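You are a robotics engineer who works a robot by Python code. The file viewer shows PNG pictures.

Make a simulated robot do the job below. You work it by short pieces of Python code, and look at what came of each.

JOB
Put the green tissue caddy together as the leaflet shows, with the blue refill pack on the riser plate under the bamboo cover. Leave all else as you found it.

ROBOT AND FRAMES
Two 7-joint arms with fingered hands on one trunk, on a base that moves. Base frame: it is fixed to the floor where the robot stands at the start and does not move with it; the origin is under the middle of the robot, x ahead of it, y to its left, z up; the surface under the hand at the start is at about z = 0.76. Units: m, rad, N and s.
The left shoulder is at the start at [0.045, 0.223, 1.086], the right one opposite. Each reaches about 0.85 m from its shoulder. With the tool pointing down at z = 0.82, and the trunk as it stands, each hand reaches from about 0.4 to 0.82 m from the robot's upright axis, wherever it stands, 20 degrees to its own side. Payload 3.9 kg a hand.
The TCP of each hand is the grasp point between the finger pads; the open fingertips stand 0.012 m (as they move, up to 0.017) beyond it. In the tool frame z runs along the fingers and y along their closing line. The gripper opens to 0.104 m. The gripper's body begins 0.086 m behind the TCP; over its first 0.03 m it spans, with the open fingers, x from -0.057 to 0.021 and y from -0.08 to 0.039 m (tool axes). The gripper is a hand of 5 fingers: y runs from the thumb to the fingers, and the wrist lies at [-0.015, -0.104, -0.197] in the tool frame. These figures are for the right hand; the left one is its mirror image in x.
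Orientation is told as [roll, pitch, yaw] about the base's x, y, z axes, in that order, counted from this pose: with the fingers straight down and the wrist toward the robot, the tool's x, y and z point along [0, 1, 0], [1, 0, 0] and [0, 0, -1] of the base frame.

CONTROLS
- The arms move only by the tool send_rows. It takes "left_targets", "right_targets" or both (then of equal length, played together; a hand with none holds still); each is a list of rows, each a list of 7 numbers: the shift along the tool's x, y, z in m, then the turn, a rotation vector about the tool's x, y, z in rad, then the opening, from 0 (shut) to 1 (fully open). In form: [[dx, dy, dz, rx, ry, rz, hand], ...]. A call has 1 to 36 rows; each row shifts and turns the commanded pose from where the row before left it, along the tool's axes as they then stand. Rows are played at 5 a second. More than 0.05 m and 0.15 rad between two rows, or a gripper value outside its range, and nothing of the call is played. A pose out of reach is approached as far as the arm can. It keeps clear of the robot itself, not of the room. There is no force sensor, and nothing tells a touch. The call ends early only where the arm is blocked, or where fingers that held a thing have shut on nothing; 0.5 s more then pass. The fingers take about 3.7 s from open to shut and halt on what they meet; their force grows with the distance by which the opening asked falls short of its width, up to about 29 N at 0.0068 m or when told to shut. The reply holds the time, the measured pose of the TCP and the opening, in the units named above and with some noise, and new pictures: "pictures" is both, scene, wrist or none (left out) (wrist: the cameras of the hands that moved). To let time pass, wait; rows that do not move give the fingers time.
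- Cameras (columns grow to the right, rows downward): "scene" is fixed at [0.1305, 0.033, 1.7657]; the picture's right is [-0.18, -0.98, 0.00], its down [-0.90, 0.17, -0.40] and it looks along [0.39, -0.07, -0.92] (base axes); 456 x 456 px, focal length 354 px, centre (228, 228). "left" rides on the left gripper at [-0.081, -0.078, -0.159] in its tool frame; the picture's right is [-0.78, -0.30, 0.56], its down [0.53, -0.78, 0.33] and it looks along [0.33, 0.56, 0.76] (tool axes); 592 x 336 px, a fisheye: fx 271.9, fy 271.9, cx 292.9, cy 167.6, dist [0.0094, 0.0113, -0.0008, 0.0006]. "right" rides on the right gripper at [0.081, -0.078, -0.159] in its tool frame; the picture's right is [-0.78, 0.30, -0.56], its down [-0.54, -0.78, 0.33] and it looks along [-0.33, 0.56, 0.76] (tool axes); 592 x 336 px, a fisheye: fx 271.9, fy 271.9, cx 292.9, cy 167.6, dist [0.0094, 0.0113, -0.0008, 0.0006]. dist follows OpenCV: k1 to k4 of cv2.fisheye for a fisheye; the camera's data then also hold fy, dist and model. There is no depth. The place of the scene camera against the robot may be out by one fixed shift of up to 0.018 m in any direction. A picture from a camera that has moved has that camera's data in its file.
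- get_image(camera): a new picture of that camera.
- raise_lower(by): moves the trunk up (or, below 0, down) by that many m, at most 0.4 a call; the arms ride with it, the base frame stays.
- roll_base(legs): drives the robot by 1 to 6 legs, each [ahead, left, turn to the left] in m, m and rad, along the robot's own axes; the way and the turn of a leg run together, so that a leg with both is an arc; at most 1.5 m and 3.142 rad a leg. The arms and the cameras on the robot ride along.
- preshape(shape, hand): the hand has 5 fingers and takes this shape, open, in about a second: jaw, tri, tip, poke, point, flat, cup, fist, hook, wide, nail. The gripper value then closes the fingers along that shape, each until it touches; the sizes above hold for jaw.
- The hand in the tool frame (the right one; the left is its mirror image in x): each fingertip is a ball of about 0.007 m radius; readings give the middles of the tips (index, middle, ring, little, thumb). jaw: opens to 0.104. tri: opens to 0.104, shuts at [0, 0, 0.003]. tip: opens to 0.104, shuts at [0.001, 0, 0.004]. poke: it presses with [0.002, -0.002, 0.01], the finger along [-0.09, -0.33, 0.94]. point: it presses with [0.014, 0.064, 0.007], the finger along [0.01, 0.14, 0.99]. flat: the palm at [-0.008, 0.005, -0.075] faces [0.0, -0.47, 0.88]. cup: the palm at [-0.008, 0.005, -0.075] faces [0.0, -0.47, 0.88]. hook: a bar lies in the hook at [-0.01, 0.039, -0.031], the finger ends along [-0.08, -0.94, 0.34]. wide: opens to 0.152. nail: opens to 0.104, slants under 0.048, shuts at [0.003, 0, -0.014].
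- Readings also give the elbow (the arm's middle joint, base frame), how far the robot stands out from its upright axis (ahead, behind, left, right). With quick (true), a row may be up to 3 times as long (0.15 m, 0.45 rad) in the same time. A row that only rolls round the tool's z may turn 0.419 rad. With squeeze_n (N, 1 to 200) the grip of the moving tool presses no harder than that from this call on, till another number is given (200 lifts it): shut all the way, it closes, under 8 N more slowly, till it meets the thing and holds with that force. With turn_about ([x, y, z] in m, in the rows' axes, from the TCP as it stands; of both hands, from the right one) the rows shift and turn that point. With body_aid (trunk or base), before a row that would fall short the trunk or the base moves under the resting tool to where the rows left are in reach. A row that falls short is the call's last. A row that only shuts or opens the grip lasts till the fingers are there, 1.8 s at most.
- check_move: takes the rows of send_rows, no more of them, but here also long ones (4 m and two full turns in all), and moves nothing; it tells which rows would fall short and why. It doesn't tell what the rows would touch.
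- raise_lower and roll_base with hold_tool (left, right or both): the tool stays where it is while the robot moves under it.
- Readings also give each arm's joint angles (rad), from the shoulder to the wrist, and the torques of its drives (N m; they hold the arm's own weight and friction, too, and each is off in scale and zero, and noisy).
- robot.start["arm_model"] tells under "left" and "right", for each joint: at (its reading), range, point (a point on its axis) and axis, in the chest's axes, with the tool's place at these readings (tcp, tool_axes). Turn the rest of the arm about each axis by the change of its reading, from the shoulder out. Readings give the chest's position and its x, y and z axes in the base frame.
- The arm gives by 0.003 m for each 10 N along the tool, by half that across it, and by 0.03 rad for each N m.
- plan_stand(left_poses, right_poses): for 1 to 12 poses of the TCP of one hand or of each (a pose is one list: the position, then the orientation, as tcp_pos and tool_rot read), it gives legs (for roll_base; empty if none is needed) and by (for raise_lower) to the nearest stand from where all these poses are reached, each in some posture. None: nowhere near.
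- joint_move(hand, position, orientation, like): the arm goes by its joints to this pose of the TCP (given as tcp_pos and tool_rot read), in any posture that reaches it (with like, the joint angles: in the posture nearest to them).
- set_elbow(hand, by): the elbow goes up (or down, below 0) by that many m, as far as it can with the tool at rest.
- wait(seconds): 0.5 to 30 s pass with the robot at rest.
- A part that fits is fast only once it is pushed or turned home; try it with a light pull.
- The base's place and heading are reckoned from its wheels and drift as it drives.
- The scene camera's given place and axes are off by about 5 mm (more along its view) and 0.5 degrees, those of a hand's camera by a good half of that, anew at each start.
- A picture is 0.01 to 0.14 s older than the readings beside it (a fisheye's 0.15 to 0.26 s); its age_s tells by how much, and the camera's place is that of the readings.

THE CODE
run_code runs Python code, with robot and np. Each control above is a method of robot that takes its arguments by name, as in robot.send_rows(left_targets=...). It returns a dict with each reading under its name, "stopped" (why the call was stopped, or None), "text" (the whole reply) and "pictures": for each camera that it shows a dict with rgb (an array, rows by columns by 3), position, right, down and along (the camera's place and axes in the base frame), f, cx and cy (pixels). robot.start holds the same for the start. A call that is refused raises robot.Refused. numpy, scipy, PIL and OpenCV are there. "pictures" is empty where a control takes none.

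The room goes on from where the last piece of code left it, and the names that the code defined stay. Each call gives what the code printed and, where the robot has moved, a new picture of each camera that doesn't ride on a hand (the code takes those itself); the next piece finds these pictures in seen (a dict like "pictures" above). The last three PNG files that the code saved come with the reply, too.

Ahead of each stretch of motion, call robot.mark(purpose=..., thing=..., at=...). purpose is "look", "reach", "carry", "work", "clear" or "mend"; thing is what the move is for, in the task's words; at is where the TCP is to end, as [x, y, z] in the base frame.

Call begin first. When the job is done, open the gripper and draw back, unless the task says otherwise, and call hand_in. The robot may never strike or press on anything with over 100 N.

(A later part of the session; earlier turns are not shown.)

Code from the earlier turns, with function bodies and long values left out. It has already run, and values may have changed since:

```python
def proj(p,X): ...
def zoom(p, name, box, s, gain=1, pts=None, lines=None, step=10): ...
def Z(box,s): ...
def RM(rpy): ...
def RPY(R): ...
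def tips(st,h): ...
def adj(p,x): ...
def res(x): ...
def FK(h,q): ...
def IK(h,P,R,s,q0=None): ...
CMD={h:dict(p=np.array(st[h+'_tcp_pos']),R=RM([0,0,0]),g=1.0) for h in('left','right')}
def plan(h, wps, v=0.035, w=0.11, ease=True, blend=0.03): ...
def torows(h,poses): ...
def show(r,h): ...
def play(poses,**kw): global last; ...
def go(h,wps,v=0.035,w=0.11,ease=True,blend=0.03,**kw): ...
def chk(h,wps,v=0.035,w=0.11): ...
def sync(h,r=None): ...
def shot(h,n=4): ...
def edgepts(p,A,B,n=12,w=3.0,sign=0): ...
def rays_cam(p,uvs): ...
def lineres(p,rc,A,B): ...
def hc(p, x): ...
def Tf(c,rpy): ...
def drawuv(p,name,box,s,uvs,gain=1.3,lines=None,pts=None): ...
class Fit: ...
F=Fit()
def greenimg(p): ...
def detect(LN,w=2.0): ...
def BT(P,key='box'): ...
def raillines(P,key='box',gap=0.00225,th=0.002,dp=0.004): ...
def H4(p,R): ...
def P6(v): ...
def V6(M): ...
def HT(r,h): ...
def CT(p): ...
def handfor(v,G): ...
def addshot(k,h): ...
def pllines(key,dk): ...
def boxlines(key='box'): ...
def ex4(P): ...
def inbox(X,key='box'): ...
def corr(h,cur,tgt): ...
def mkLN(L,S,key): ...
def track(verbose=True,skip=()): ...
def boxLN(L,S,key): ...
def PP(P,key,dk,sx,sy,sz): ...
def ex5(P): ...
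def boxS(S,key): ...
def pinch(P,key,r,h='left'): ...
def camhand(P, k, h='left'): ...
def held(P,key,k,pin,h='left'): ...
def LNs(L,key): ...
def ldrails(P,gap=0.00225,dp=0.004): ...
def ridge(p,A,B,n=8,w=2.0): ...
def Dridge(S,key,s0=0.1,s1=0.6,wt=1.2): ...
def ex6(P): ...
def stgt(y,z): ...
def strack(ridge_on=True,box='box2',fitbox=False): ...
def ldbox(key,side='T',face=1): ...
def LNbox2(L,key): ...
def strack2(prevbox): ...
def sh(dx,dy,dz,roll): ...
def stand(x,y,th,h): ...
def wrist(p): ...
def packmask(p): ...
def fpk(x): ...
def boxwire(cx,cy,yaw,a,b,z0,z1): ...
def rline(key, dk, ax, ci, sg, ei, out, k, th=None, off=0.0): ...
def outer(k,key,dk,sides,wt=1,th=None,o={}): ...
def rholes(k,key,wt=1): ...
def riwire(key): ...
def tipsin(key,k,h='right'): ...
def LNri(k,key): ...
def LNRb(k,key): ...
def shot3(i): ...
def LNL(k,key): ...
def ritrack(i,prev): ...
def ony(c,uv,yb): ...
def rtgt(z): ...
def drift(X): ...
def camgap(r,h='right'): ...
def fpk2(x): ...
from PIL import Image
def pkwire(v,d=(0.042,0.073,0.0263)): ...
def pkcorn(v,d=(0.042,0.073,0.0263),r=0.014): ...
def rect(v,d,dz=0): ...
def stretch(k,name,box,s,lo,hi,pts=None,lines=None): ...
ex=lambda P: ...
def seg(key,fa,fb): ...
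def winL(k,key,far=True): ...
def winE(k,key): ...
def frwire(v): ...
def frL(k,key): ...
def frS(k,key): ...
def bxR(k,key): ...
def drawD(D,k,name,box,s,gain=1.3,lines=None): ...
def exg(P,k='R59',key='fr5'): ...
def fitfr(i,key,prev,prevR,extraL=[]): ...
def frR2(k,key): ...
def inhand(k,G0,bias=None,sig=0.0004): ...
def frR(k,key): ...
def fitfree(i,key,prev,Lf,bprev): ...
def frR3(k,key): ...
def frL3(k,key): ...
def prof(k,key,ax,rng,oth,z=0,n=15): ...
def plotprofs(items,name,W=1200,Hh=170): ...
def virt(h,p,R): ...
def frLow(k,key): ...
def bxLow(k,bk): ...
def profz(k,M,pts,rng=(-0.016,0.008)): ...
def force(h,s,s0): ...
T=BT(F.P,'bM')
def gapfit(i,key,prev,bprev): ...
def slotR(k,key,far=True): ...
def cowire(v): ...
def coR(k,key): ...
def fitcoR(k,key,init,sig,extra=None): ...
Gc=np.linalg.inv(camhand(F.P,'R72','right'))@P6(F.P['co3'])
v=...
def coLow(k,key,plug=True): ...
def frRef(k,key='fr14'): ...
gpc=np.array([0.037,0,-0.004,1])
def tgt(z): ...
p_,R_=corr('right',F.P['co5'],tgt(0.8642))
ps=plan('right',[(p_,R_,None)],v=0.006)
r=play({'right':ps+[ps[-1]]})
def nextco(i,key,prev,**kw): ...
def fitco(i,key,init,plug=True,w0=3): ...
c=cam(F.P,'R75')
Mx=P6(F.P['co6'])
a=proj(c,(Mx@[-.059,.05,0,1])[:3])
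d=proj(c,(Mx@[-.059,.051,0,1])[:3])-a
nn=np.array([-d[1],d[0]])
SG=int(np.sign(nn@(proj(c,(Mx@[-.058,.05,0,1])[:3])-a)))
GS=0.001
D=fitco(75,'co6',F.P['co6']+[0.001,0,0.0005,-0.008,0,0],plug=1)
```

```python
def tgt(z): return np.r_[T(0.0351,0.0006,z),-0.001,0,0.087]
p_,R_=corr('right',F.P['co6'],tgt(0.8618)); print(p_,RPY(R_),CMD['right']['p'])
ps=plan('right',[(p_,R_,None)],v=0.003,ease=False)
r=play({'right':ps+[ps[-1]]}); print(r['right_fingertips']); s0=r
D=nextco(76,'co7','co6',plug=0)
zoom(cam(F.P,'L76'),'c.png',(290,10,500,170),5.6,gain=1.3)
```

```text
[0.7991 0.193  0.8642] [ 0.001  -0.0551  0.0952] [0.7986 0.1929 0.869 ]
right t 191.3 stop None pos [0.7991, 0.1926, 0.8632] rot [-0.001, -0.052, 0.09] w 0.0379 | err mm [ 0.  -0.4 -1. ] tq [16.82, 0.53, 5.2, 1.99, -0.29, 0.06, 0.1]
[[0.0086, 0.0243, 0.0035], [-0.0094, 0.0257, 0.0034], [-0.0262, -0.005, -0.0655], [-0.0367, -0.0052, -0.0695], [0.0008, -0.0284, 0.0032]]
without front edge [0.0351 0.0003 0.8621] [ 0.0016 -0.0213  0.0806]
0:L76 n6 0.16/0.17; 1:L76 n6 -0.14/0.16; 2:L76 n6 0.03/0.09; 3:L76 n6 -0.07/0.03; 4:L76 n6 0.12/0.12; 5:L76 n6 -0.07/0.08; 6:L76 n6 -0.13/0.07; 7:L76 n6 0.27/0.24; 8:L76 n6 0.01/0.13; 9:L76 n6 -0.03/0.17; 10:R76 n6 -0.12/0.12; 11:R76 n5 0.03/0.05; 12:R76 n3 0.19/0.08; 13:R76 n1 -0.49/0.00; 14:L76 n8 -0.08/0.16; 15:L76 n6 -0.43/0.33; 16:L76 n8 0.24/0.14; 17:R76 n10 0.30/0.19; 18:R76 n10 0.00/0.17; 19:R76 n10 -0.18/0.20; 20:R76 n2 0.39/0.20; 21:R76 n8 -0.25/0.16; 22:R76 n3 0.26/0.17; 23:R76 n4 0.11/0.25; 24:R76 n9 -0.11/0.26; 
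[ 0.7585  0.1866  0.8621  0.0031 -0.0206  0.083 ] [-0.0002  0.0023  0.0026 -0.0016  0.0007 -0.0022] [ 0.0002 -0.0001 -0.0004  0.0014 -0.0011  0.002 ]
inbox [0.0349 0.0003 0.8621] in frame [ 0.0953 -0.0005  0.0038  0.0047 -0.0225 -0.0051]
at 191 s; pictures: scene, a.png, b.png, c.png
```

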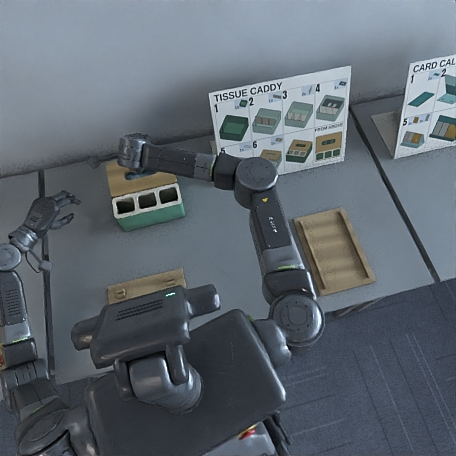

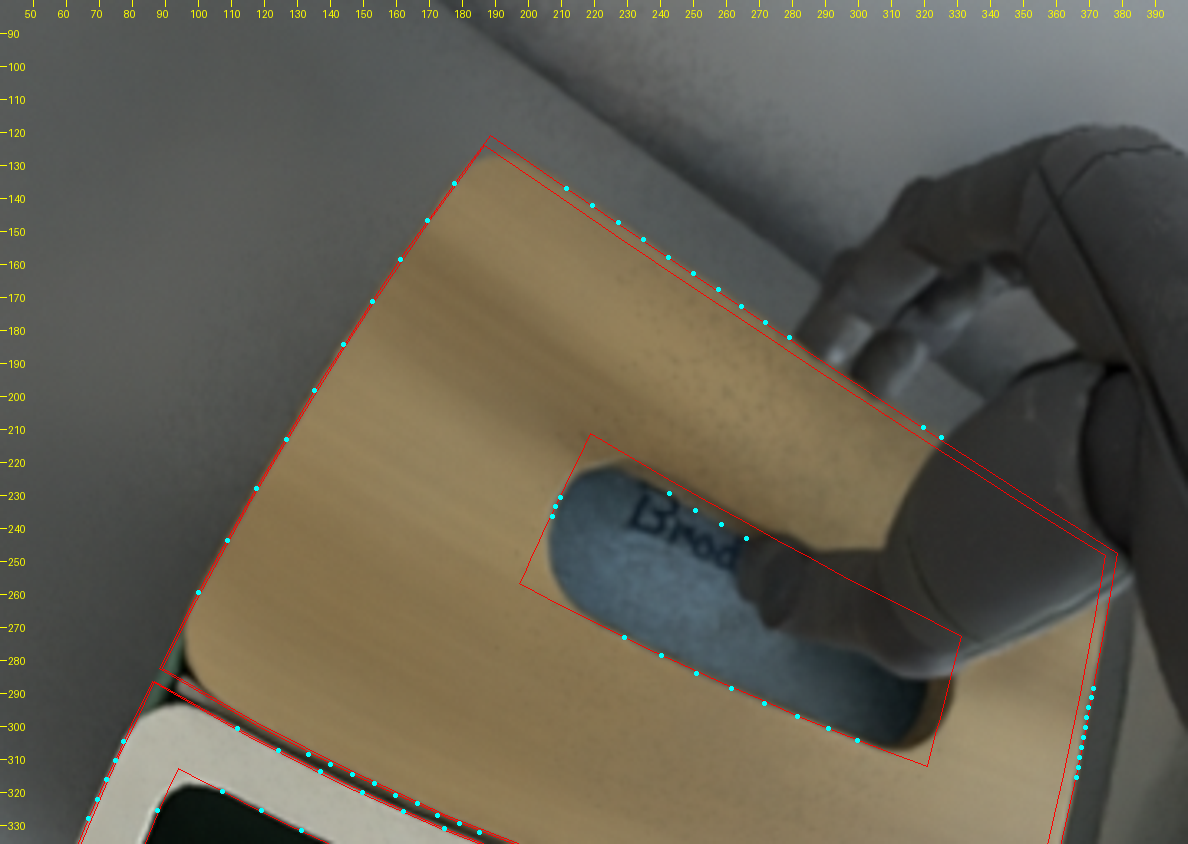

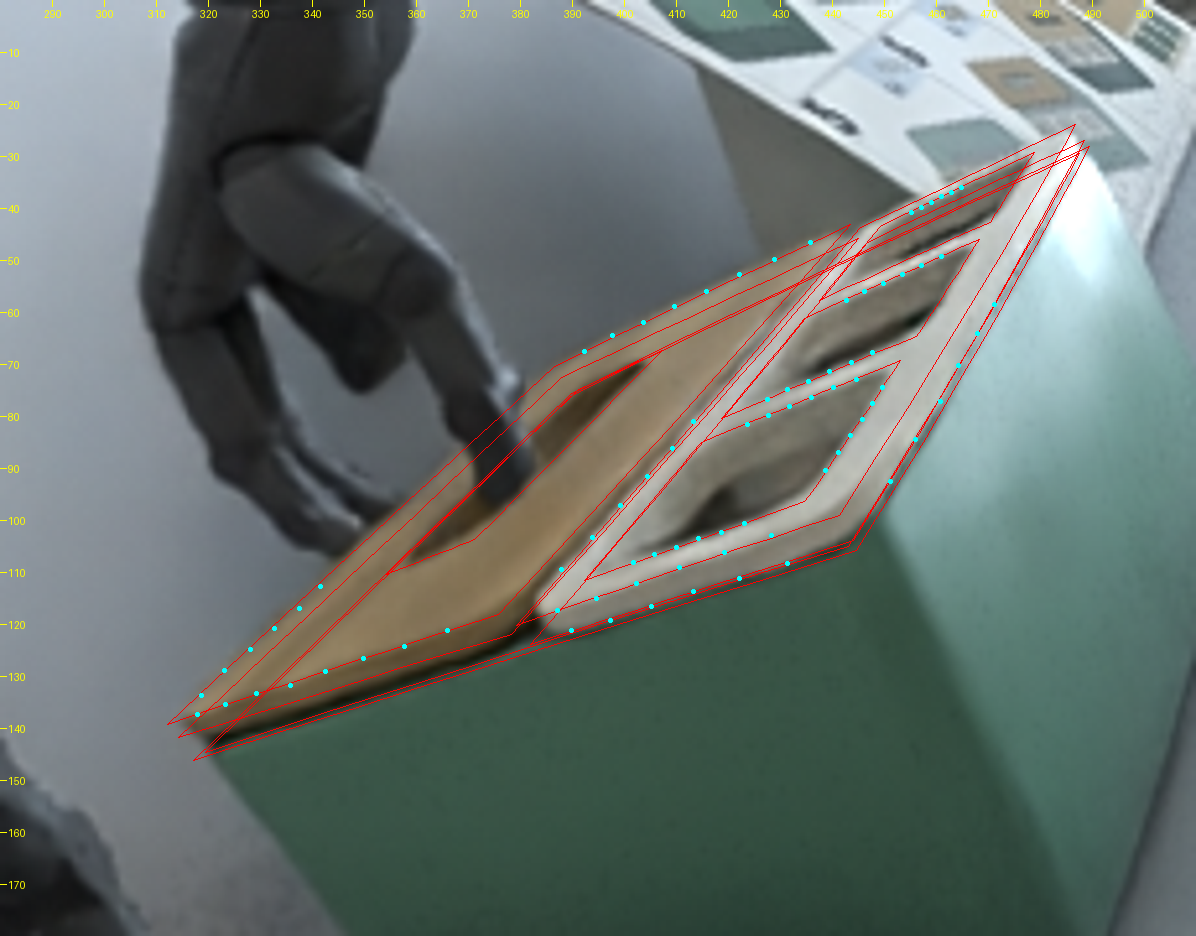

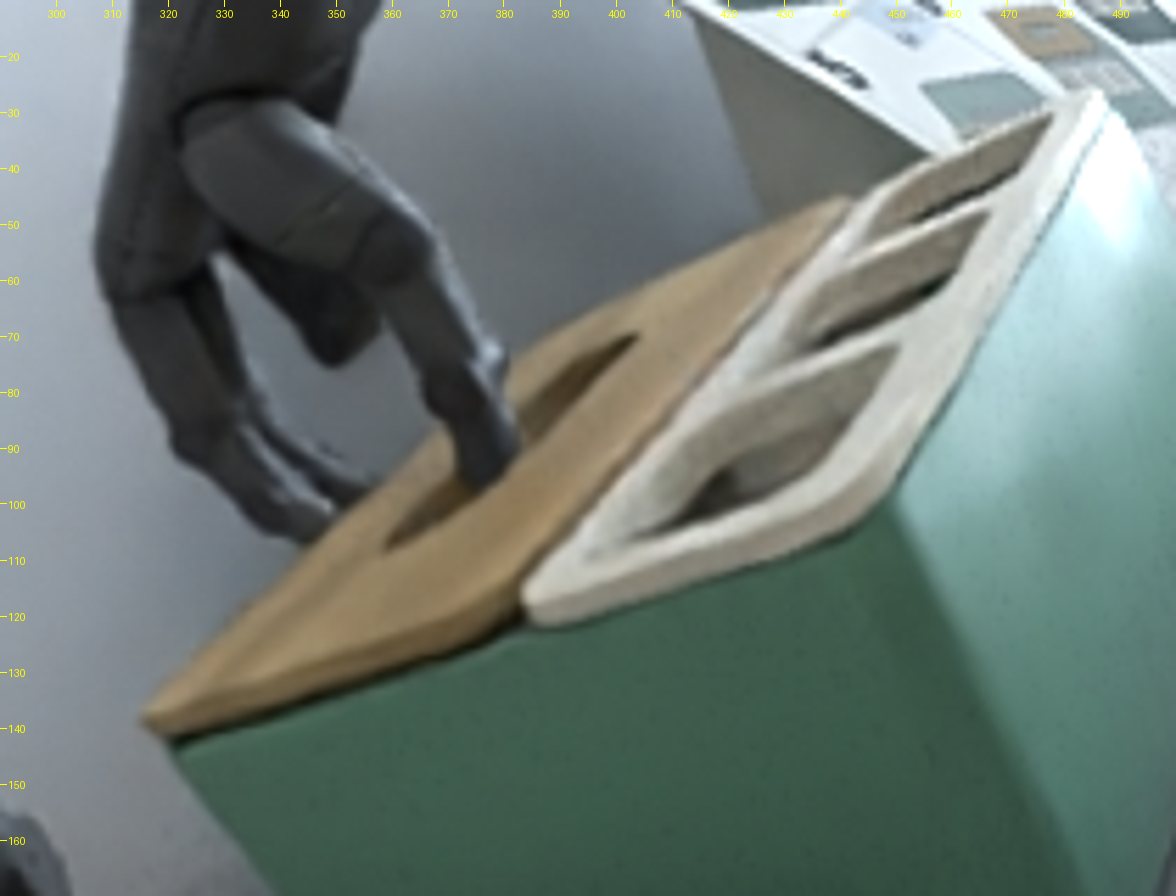

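```python
p=CMD['right']
robot.mark(purpose='clear',thing='bamboo cover',at=[float(x) for x in p['p']])
r=play({'right':[(p['p'],p['R'],0.53)]*3}); print(r['right_fingertips'])
GS=0.02
shot3(77); F.P['nR77']=F.P['nR76'].copy(); F.P['nL77']=F.P['nL76'].copy()
D=fitco(77,'co8',np.r_[F.P['co7'][:2],0.8592,0,0,0.086],plug=0)
zoom(cam(F.P,'L77'),'c.png',(290,10,500,170),5.6,gain=1.3)
```

```text
right t 193.1 stop None pos [0.7984, 0.1933, 0.8628] rot [0.0, -0.047, 0.089] w 0.0556 | err mm [-0.7  0.3 -1.4] tq [18.51, 0.03, 5.38, 1.76, -0.96, 0.2, 0.16]
[[0.0088, 0.034, 0.0034], [-0.0085, 0.0348, 0.0047], [-0.0248, -0.0069, -0.0557], [-0.0362, -0.0086, -0.0619], [-0.0003, -0.0363, 0.0029]]
without front edge [0.0342 0.0003 0.8592] [-0.0015 -0.0012  0.0845]
0:L77 n6 0.08/0.12; 1:L77 n6 -0.14/0.16; 2:L77 n6 -0.10/0.13; 3:L77 n6 -0.09/0.08; 4:L77 n6 0.25/0.09; 5:L77 n6 -0.08/0.14; 6:L77 n6 -0.08/0.09; 7:L77 n6 0.40/0.34; 8:L77 n6 0.00/0.09; 9:L77 n6 -0.06/0.14; 10:R77 n6 -0.11/0.05; 11:R77 n5 0.06/0.06; 12:R77 n3 0.15/0.04; 13:R77 n1 -0.19/0.00; 14:L77 n8 0.08/0.22; 15:L77 n6 -0.40/0.34; 16:L77 n8 0.07/0.15; 17:R77 n10 0.13/0.28; 18:R77 n10 0.07/0.20; 19:R77 n10 -0.04/0.11; 20:R77 n2 0.63/0.15; 21:R77 n8 -0.21/0.19; 22:R77 n3 -0.25/0.17; 23:R77 n4 0.04/0.31; 24:R77 n8 0.01/0.08; 
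[ 0.7578  0.1866  0.8592 -0.0016 -0.0014  0.0845] [-0.0008  0.0007  0.0018 -0.0009 -0.0004 -0.0005] [ 0.0004 -0.0002 -0.0004  0.001  -0.0006  0.0007]
inbox [0.0342 0.0003 0.8592] in frame [ 0.0946 -0.0005  0.0009  0.0001 -0.0034 -0.0036]
at 193 s; pictures: scene, a.png, b.png, c.png
```

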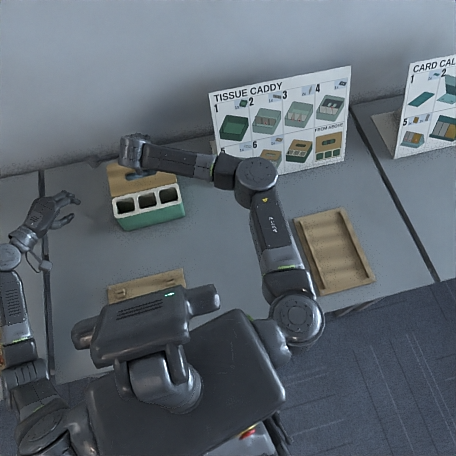

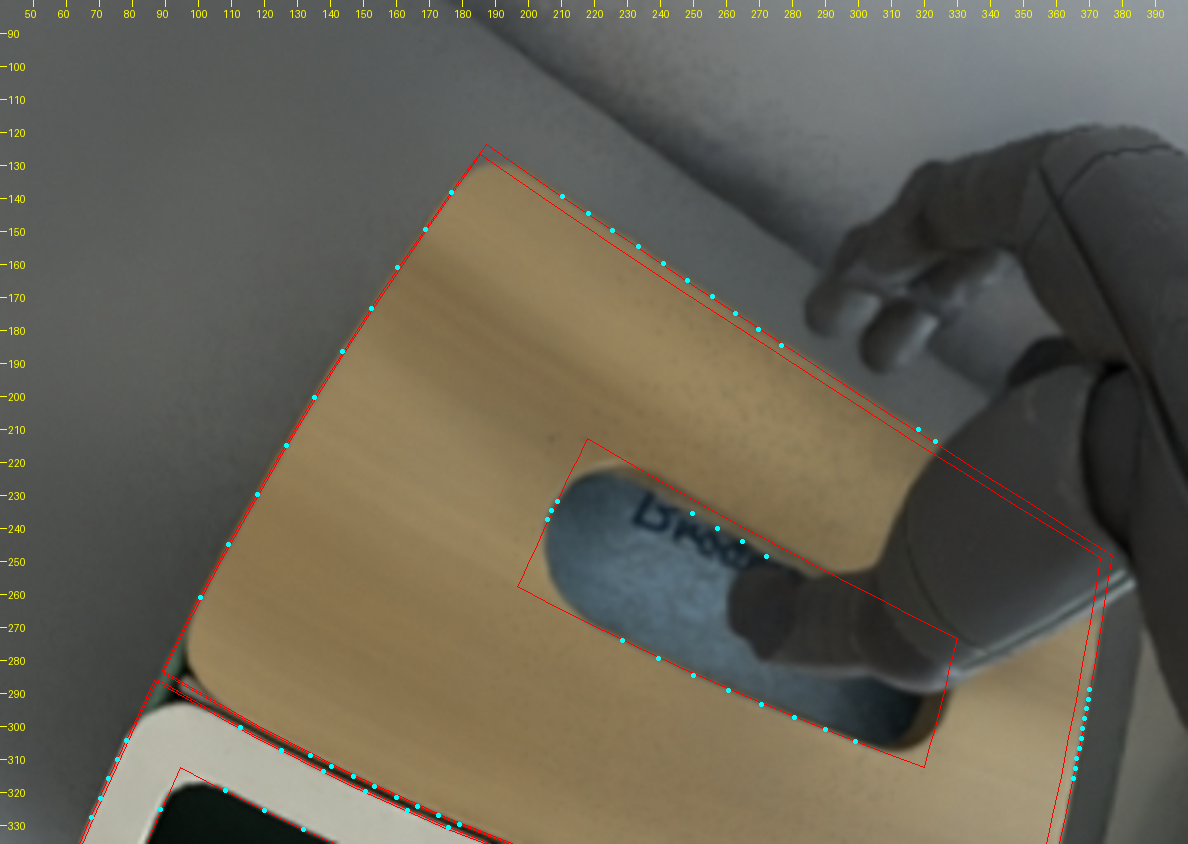

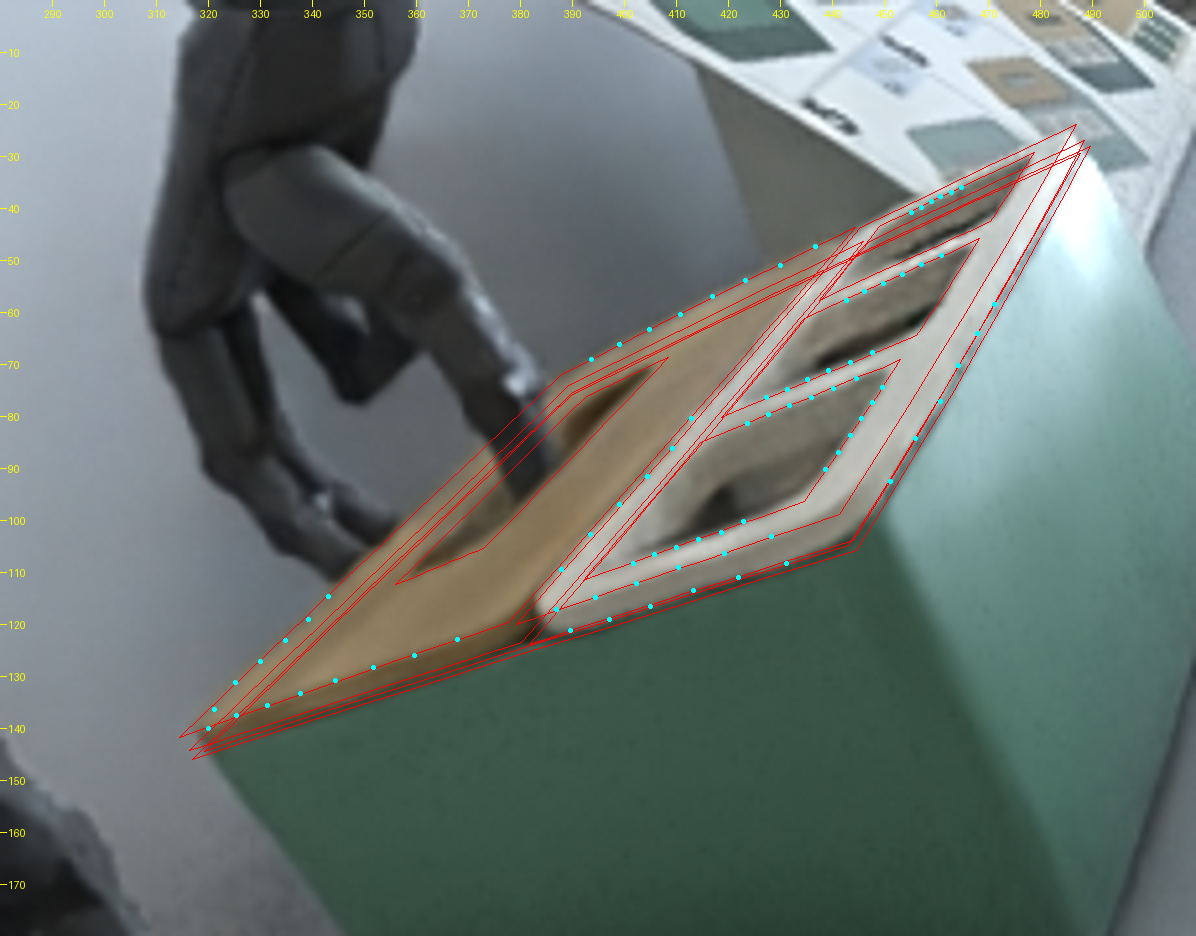

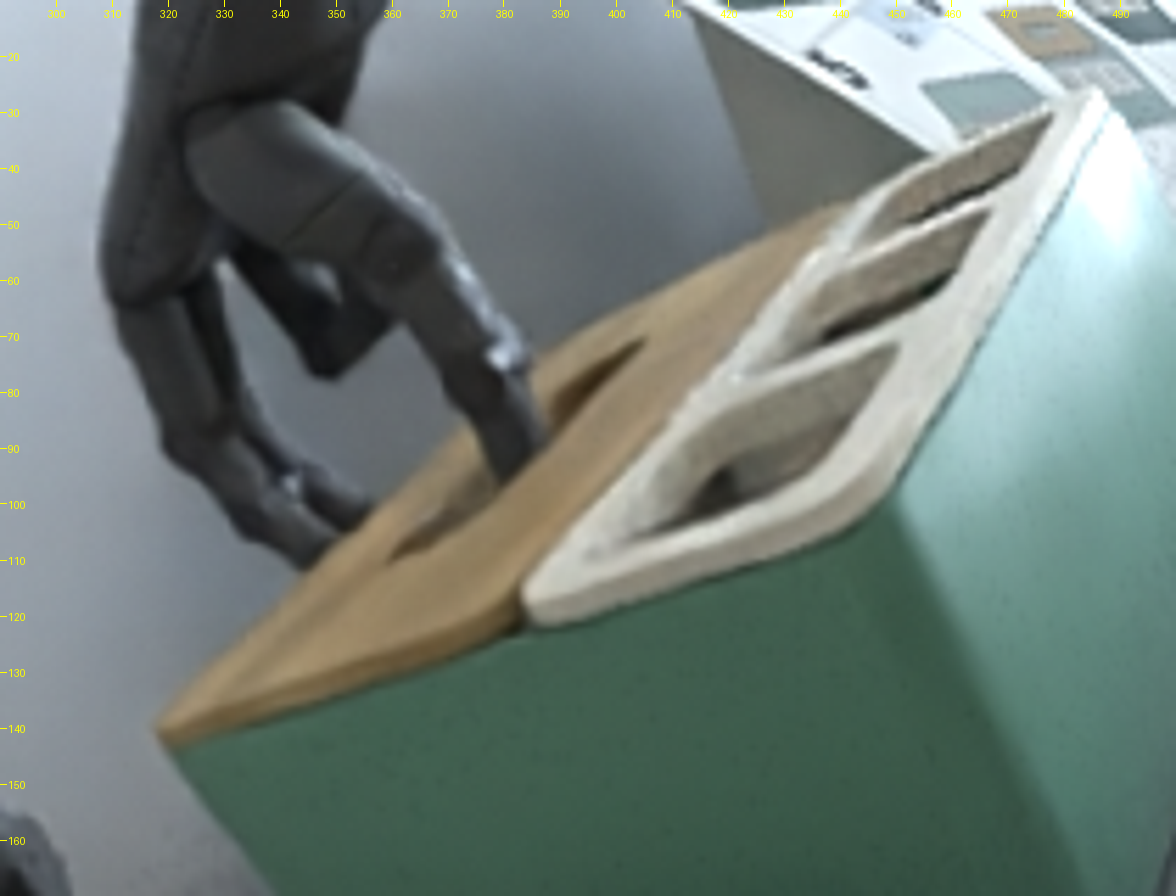

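```python
c0=F.P['co8'][:3]; p=CMD['right']['p']; tp=np.array([c0[0]+0.0005,c0[1]+0.001,0.875]); Rr=RM([0,-0.022,0.088])
robot.mark(purpose='work',thing='bamboo cover',at=[float(tp[0]),float(tp[1]),0.87])
ps=plan('right',[(p+[0,0,0.021],None,None),(tp+[0,0,0.010],Rr,None),(tp+[0,0,0.002],None,None)],v=0.012,blend=0.004)
r=play({'right':ps},squeeze_n=200); s0=r
Mx=P6(F.P['co8']); tl=np.array([(np.linalg.inv(Mx)@np.r_[x,1])[:3] for x in tips(r,'right')]); print(np.round(tl,4))
if not r['stopped'] and abs(tl[0,0]-0.035)<0.006 and abs(tl[4,0]+0.035)<0.006:
    r=play({'right':[(tp+[0,0,-d],Rr,0.53) for d in (0.002,0.007,0.013,0.018,0.021,0.021)]})
    print(force('right',r,s0))
    shot3(78)
    zoom(cam(F.P,'L78'),'c.png',(290,10,500,170),5.6,gain=1.3)
    zoom(cam(F.P,'R78'),'a.png',(60,40,420,336),3.3,gain=1.3,lines=cowire(F.P['co8'])+frwire(F.P['fr14']))
```

```text
right t 195.1 stop None pos [0.7575, 0.188, 0.8754] rot [-0.004, -0.023, 0.09] w 0.0556 | err mm [-0.8  0.4 -1.6] tq [17.14, 0.23, 5.74, 1.29, -1.05, 0.16, 0.1]
[[ 0.0339  0.0104  0.0135]
 [ 0.0348 -0.0069  0.0123]
 [-0.0081 -0.0233  0.0718]
 [-0.0091 -0.0355  0.0796]
 [-0.0363  0.0009  0.0125]]
right t 196.8 stop None pos [0.7598, 0.1889, 0.8701] rot [0.01, -0.011, 0.093] w 0.0556 | err mm [ 1.5  1.3 16.1] tq [0.29, -0.26, -1.86, 1.31, 2.12, -0.62, -0.1]
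(array([ -1.8913,   1.2314, -26.1701]), np.float64(-26.44694956501103))
at 197 s; pictures: scene, c.png, a.png
```

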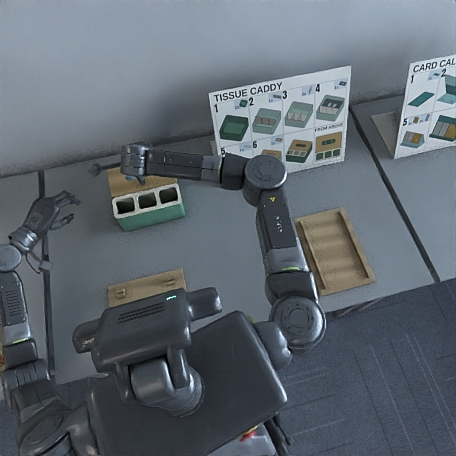

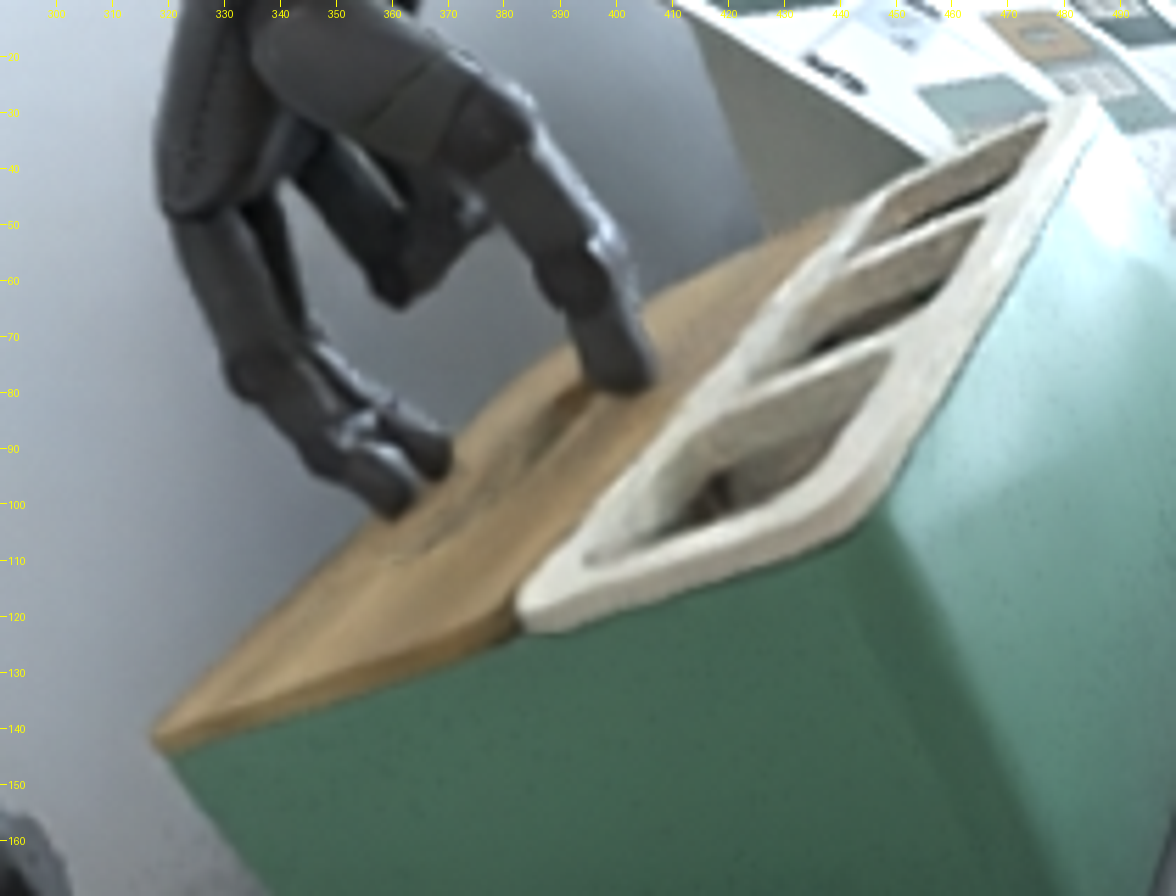

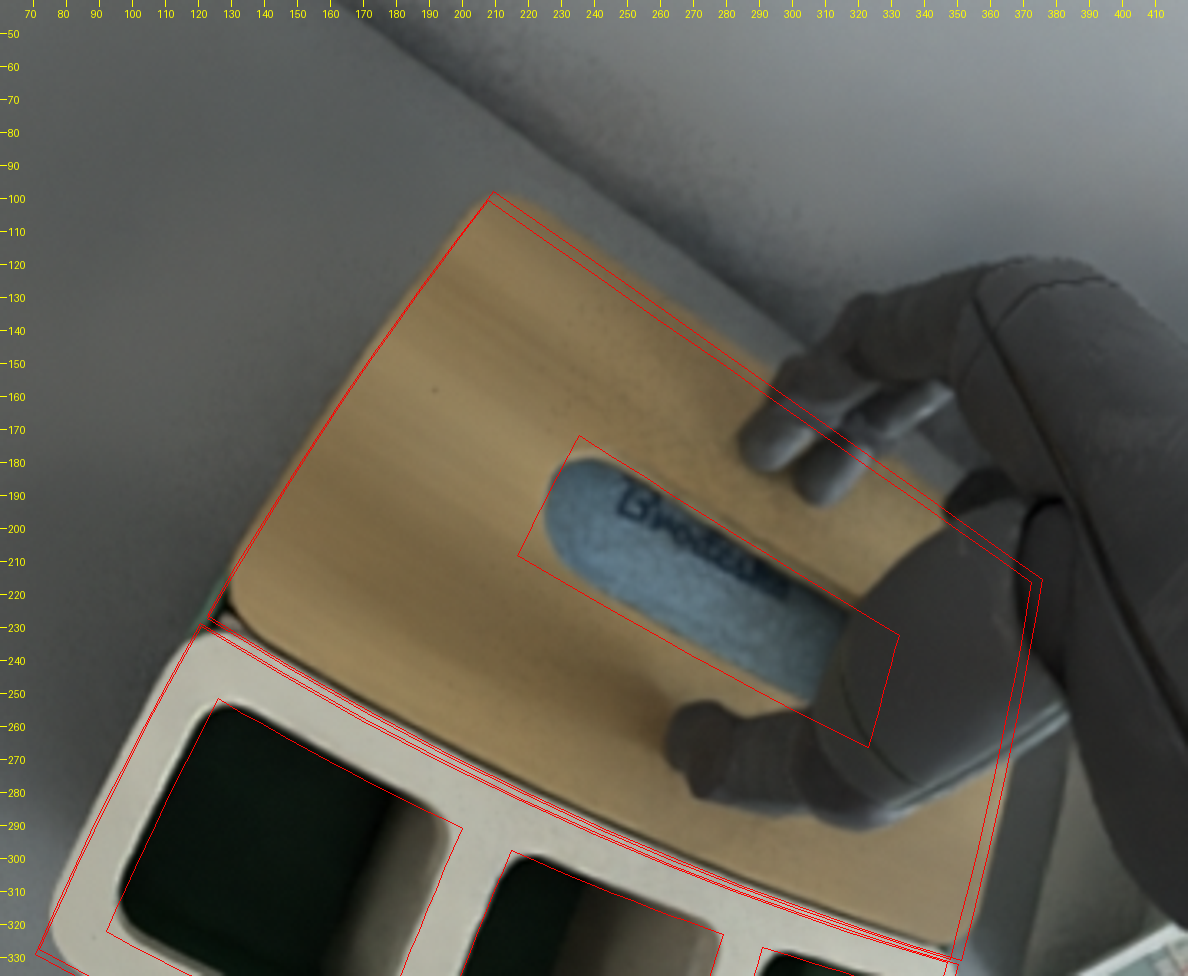

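```python
robot.mark(purpose='clear',thing='bamboo cover',at=[0.62,-0.06,0.97])
up=[(tp+[0,0,d],Rr,0.53) for d in (-0.014,-0.005,0.007,0.022)]
sav=dict(CMD['right']); CMD['right']=dict(p=up[-1][0],R=Rr,g=0.53)
ps=plan('right',[(tp+[-0.02,-0.02,0.06],None,0.75),([0.62,-0.06,0.97],[0,0,0.08],1.0)],v=0.032,blend=0.02,ease=False); CMD['right']=sav
t=robot.check_move(right_targets=torows('right',up+ps))['text']; print(t[:200])
if t.startswith('every'):
    r=play({'right':up+ps+[ps[-1]]})
    shot3(79)
    zoom(cam(F.P,'L79'),'a.png',(300,0,530,210),5,gain=1.2)
    zoom(cam(F.P,'S79'),'b.png',(90,130,210,250),8,gain=1.1)
    zoom(cam(F.P,'S79'),'c.png',(0,0,456,456),2,step=50)
```

```text
every row is in reach
right fingertips at the last pose, as now bent (base frame): [[0.653, -0.048, 0.964], [0.656, -0.066, 0.964], [0.615, -0.085, 1.025], [0.615, -0.097, 1.031], [0.584, -0.064, 0.96
right t 200.4 stop None pos [0.6202, -0.061, 0.9686] rot [0.002, 0.003, 0.083] w 0.1014 | err mm [ 0.2 -1.  -1.4] tq [8.81, 0.13, 5.36, 0.46, -0.89, 0.08, 0.14]
at 200 s; pictures: scene, a.png, b.png, c.png
```

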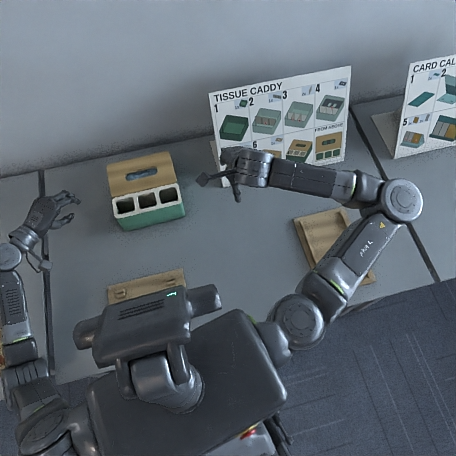

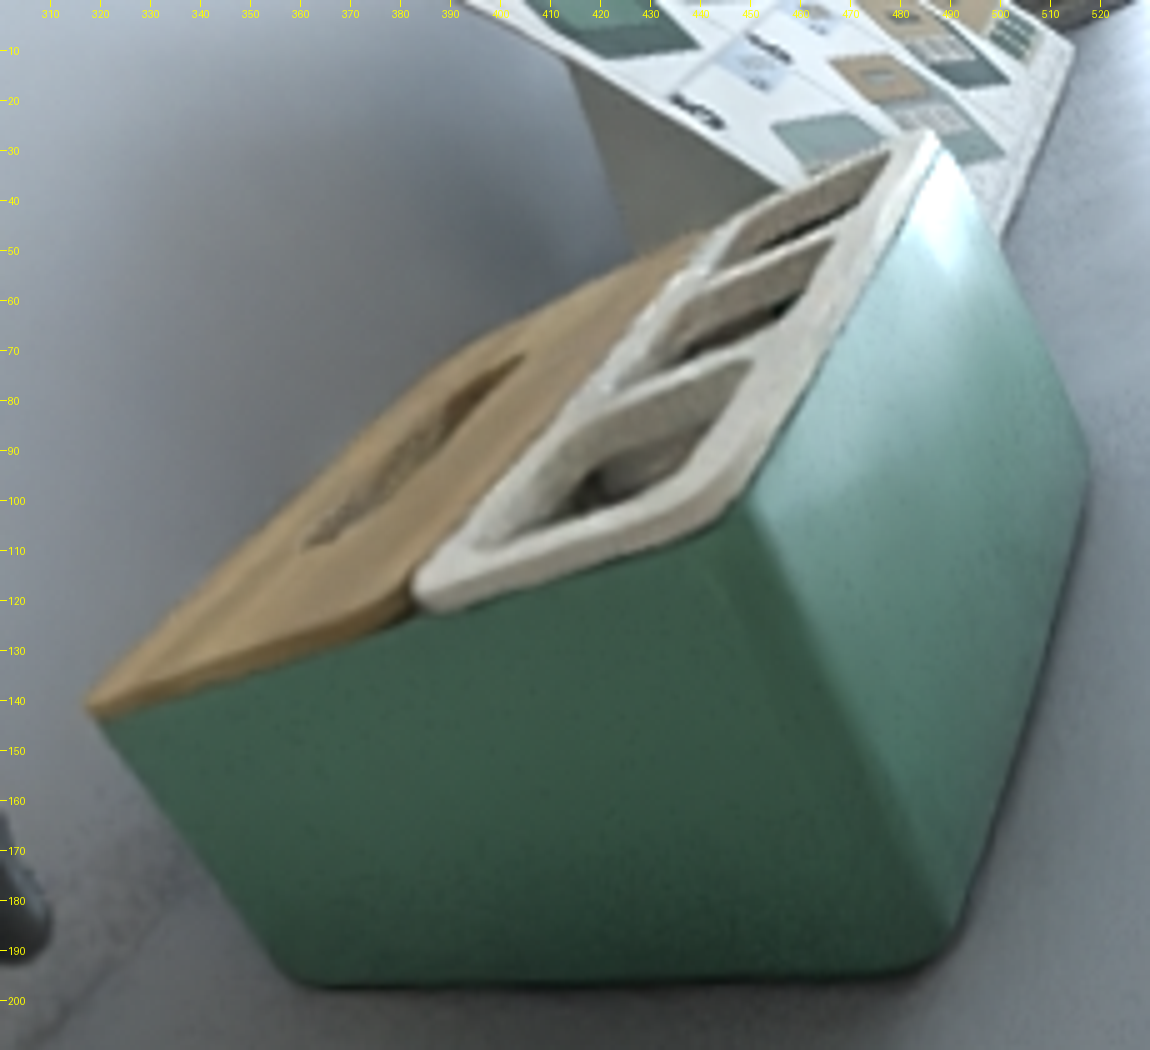

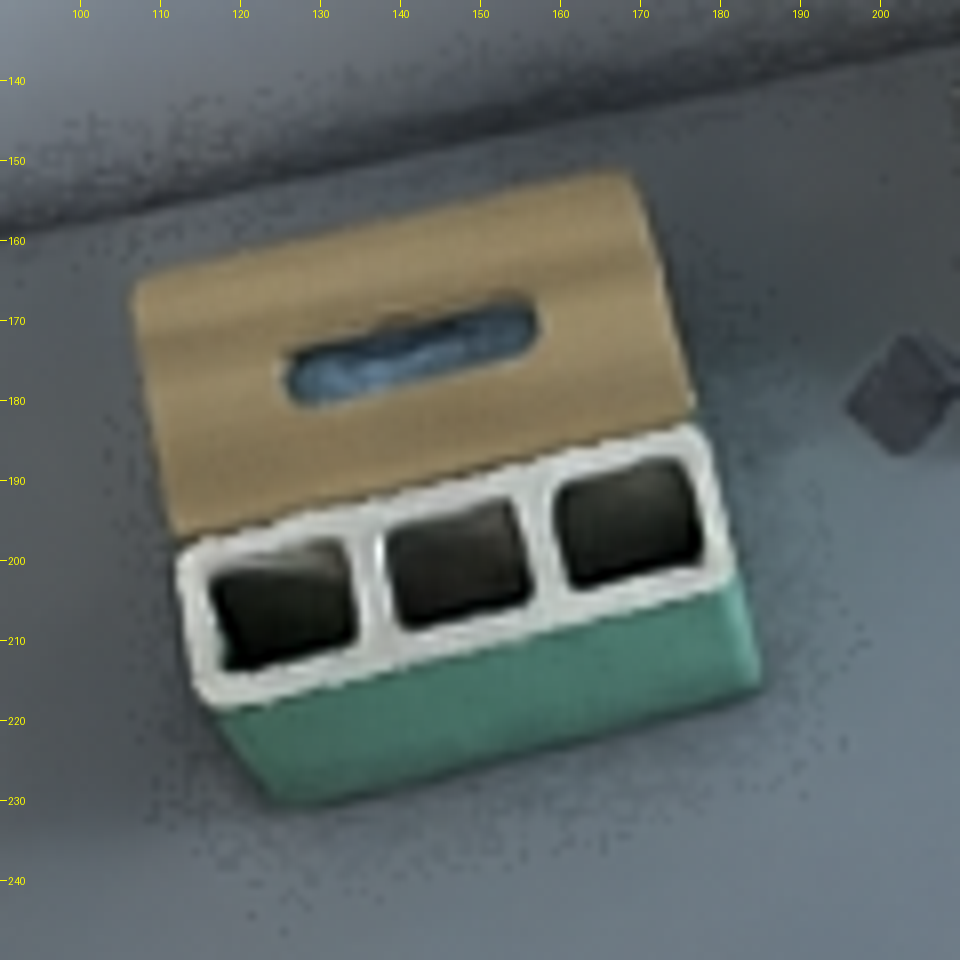

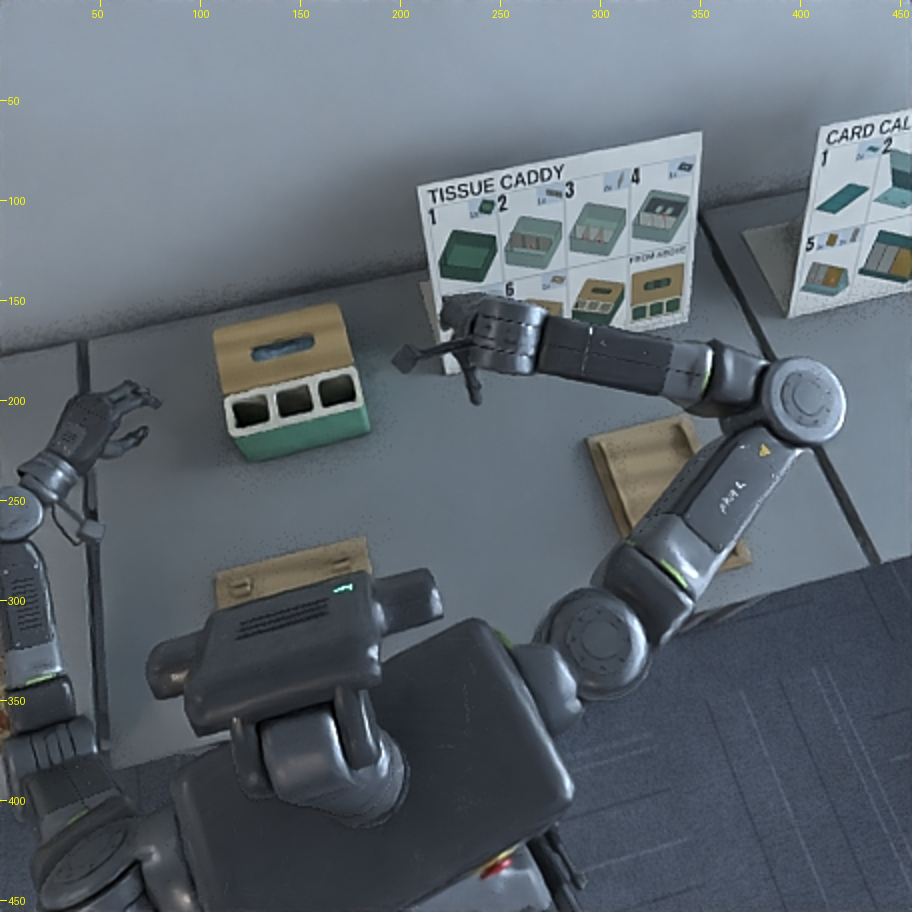

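```python
W=[([0.589,0.467,0.962],[0,0,-0.918],1.0)]
t=chk('left',W,v=0.03,w=0.11)
if t.startswith('every'):
    robot.mark(purpose='clear',thing='green tissue caddy',at=[0.589,0.467,0.962])
    ps=plan('left',W,v=0.03,w=0.11); r=play({'left':ps+[ps[-1]]}); print(r['left_elbow'])
shot3(80)
zoom(cam(F.P,'L80'),'a.png',(220,0,400,130),6,gain=1.2,lines=rect(F.P['co8'],F.P['cd'])+rect(F.P['fr14'],F.P['fd']))
a=np.concatenate([IM['S0']['rgb'],IM['S80']['rgb']],1); Image.fromarray(np.clip(a,0,255).astype('uint8')).resize((1368,684),Image.BICUBIC).save('b.png')
```

```text
every row is in reach
left fingertips at the last pose, as now bent (base frame): [[0.595, 0.444, 0.957], [0.61, 0.455, 0.957], [0.605, 0.488, 1.017], [0.613, 0.495, 1.023], [0.575, 0.486, 0.958]]
left t 203.2 stop None pos [0.5896, 0.4639, 0.9613] rot [-0.002, -0.004, -0.916] w 0.0965 | err mm [ 0.6 -3.1 -0.7] tq [11.01, 3.66, 6.98, 1.92, 0.39, 0.64, 0.02]
[0.2848, 0.5778, 0.9896]
at 205 s; pictures: scene, a.png, b.png
```

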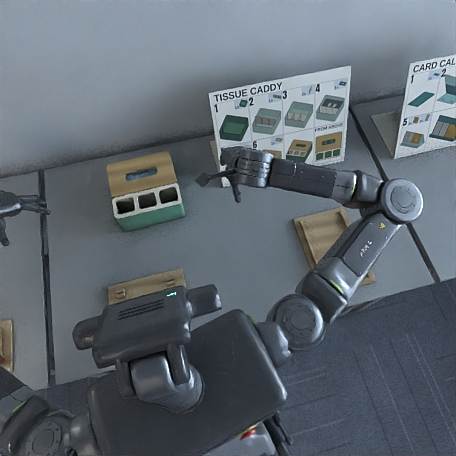

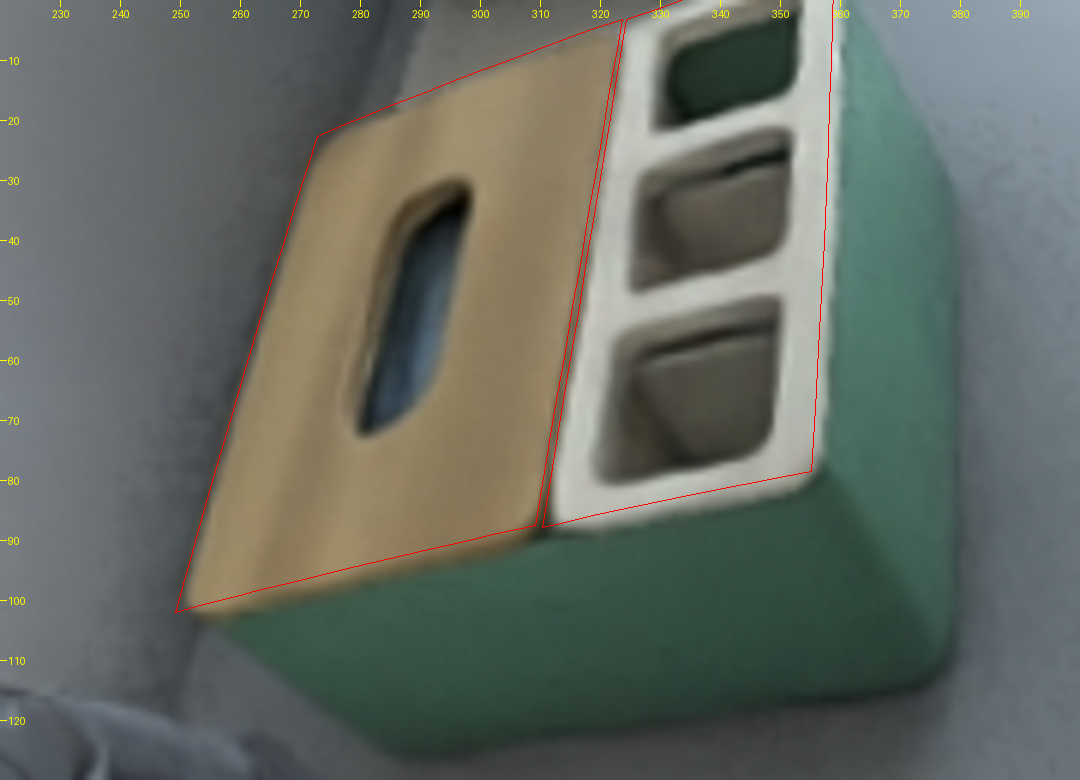

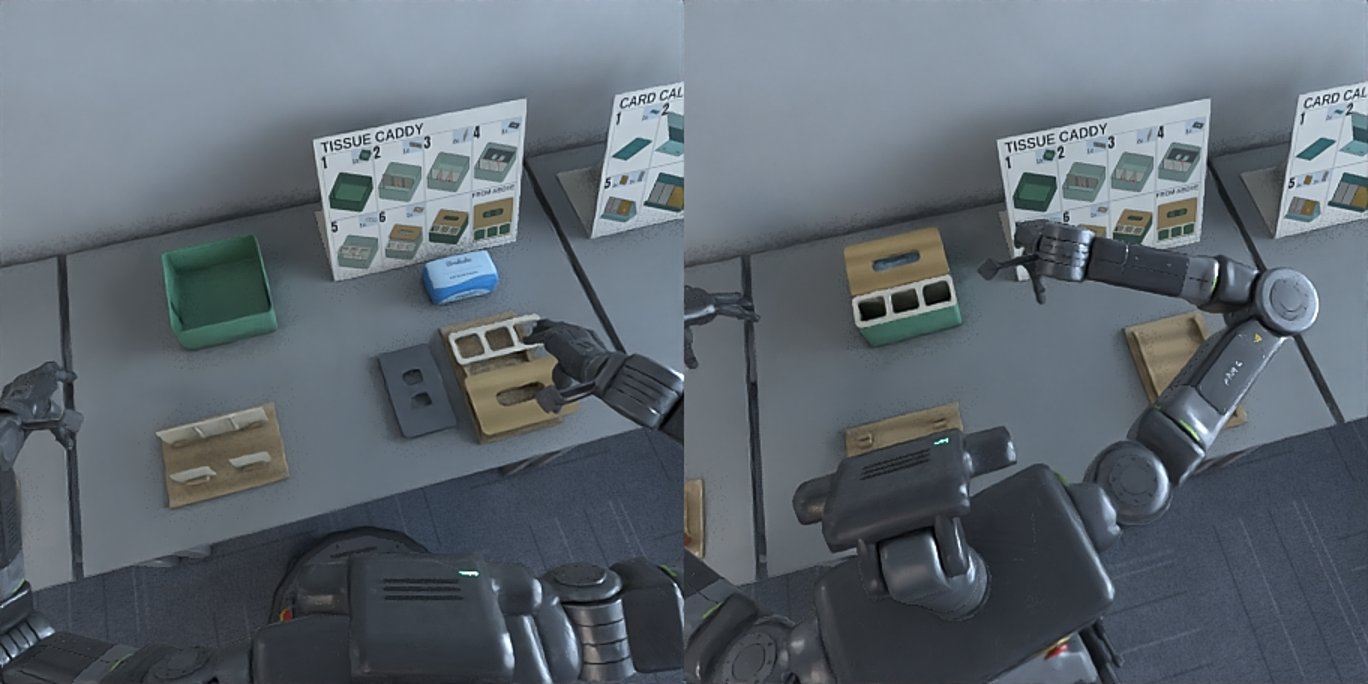

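Request:
hand_in()

```text
Handed in.
```

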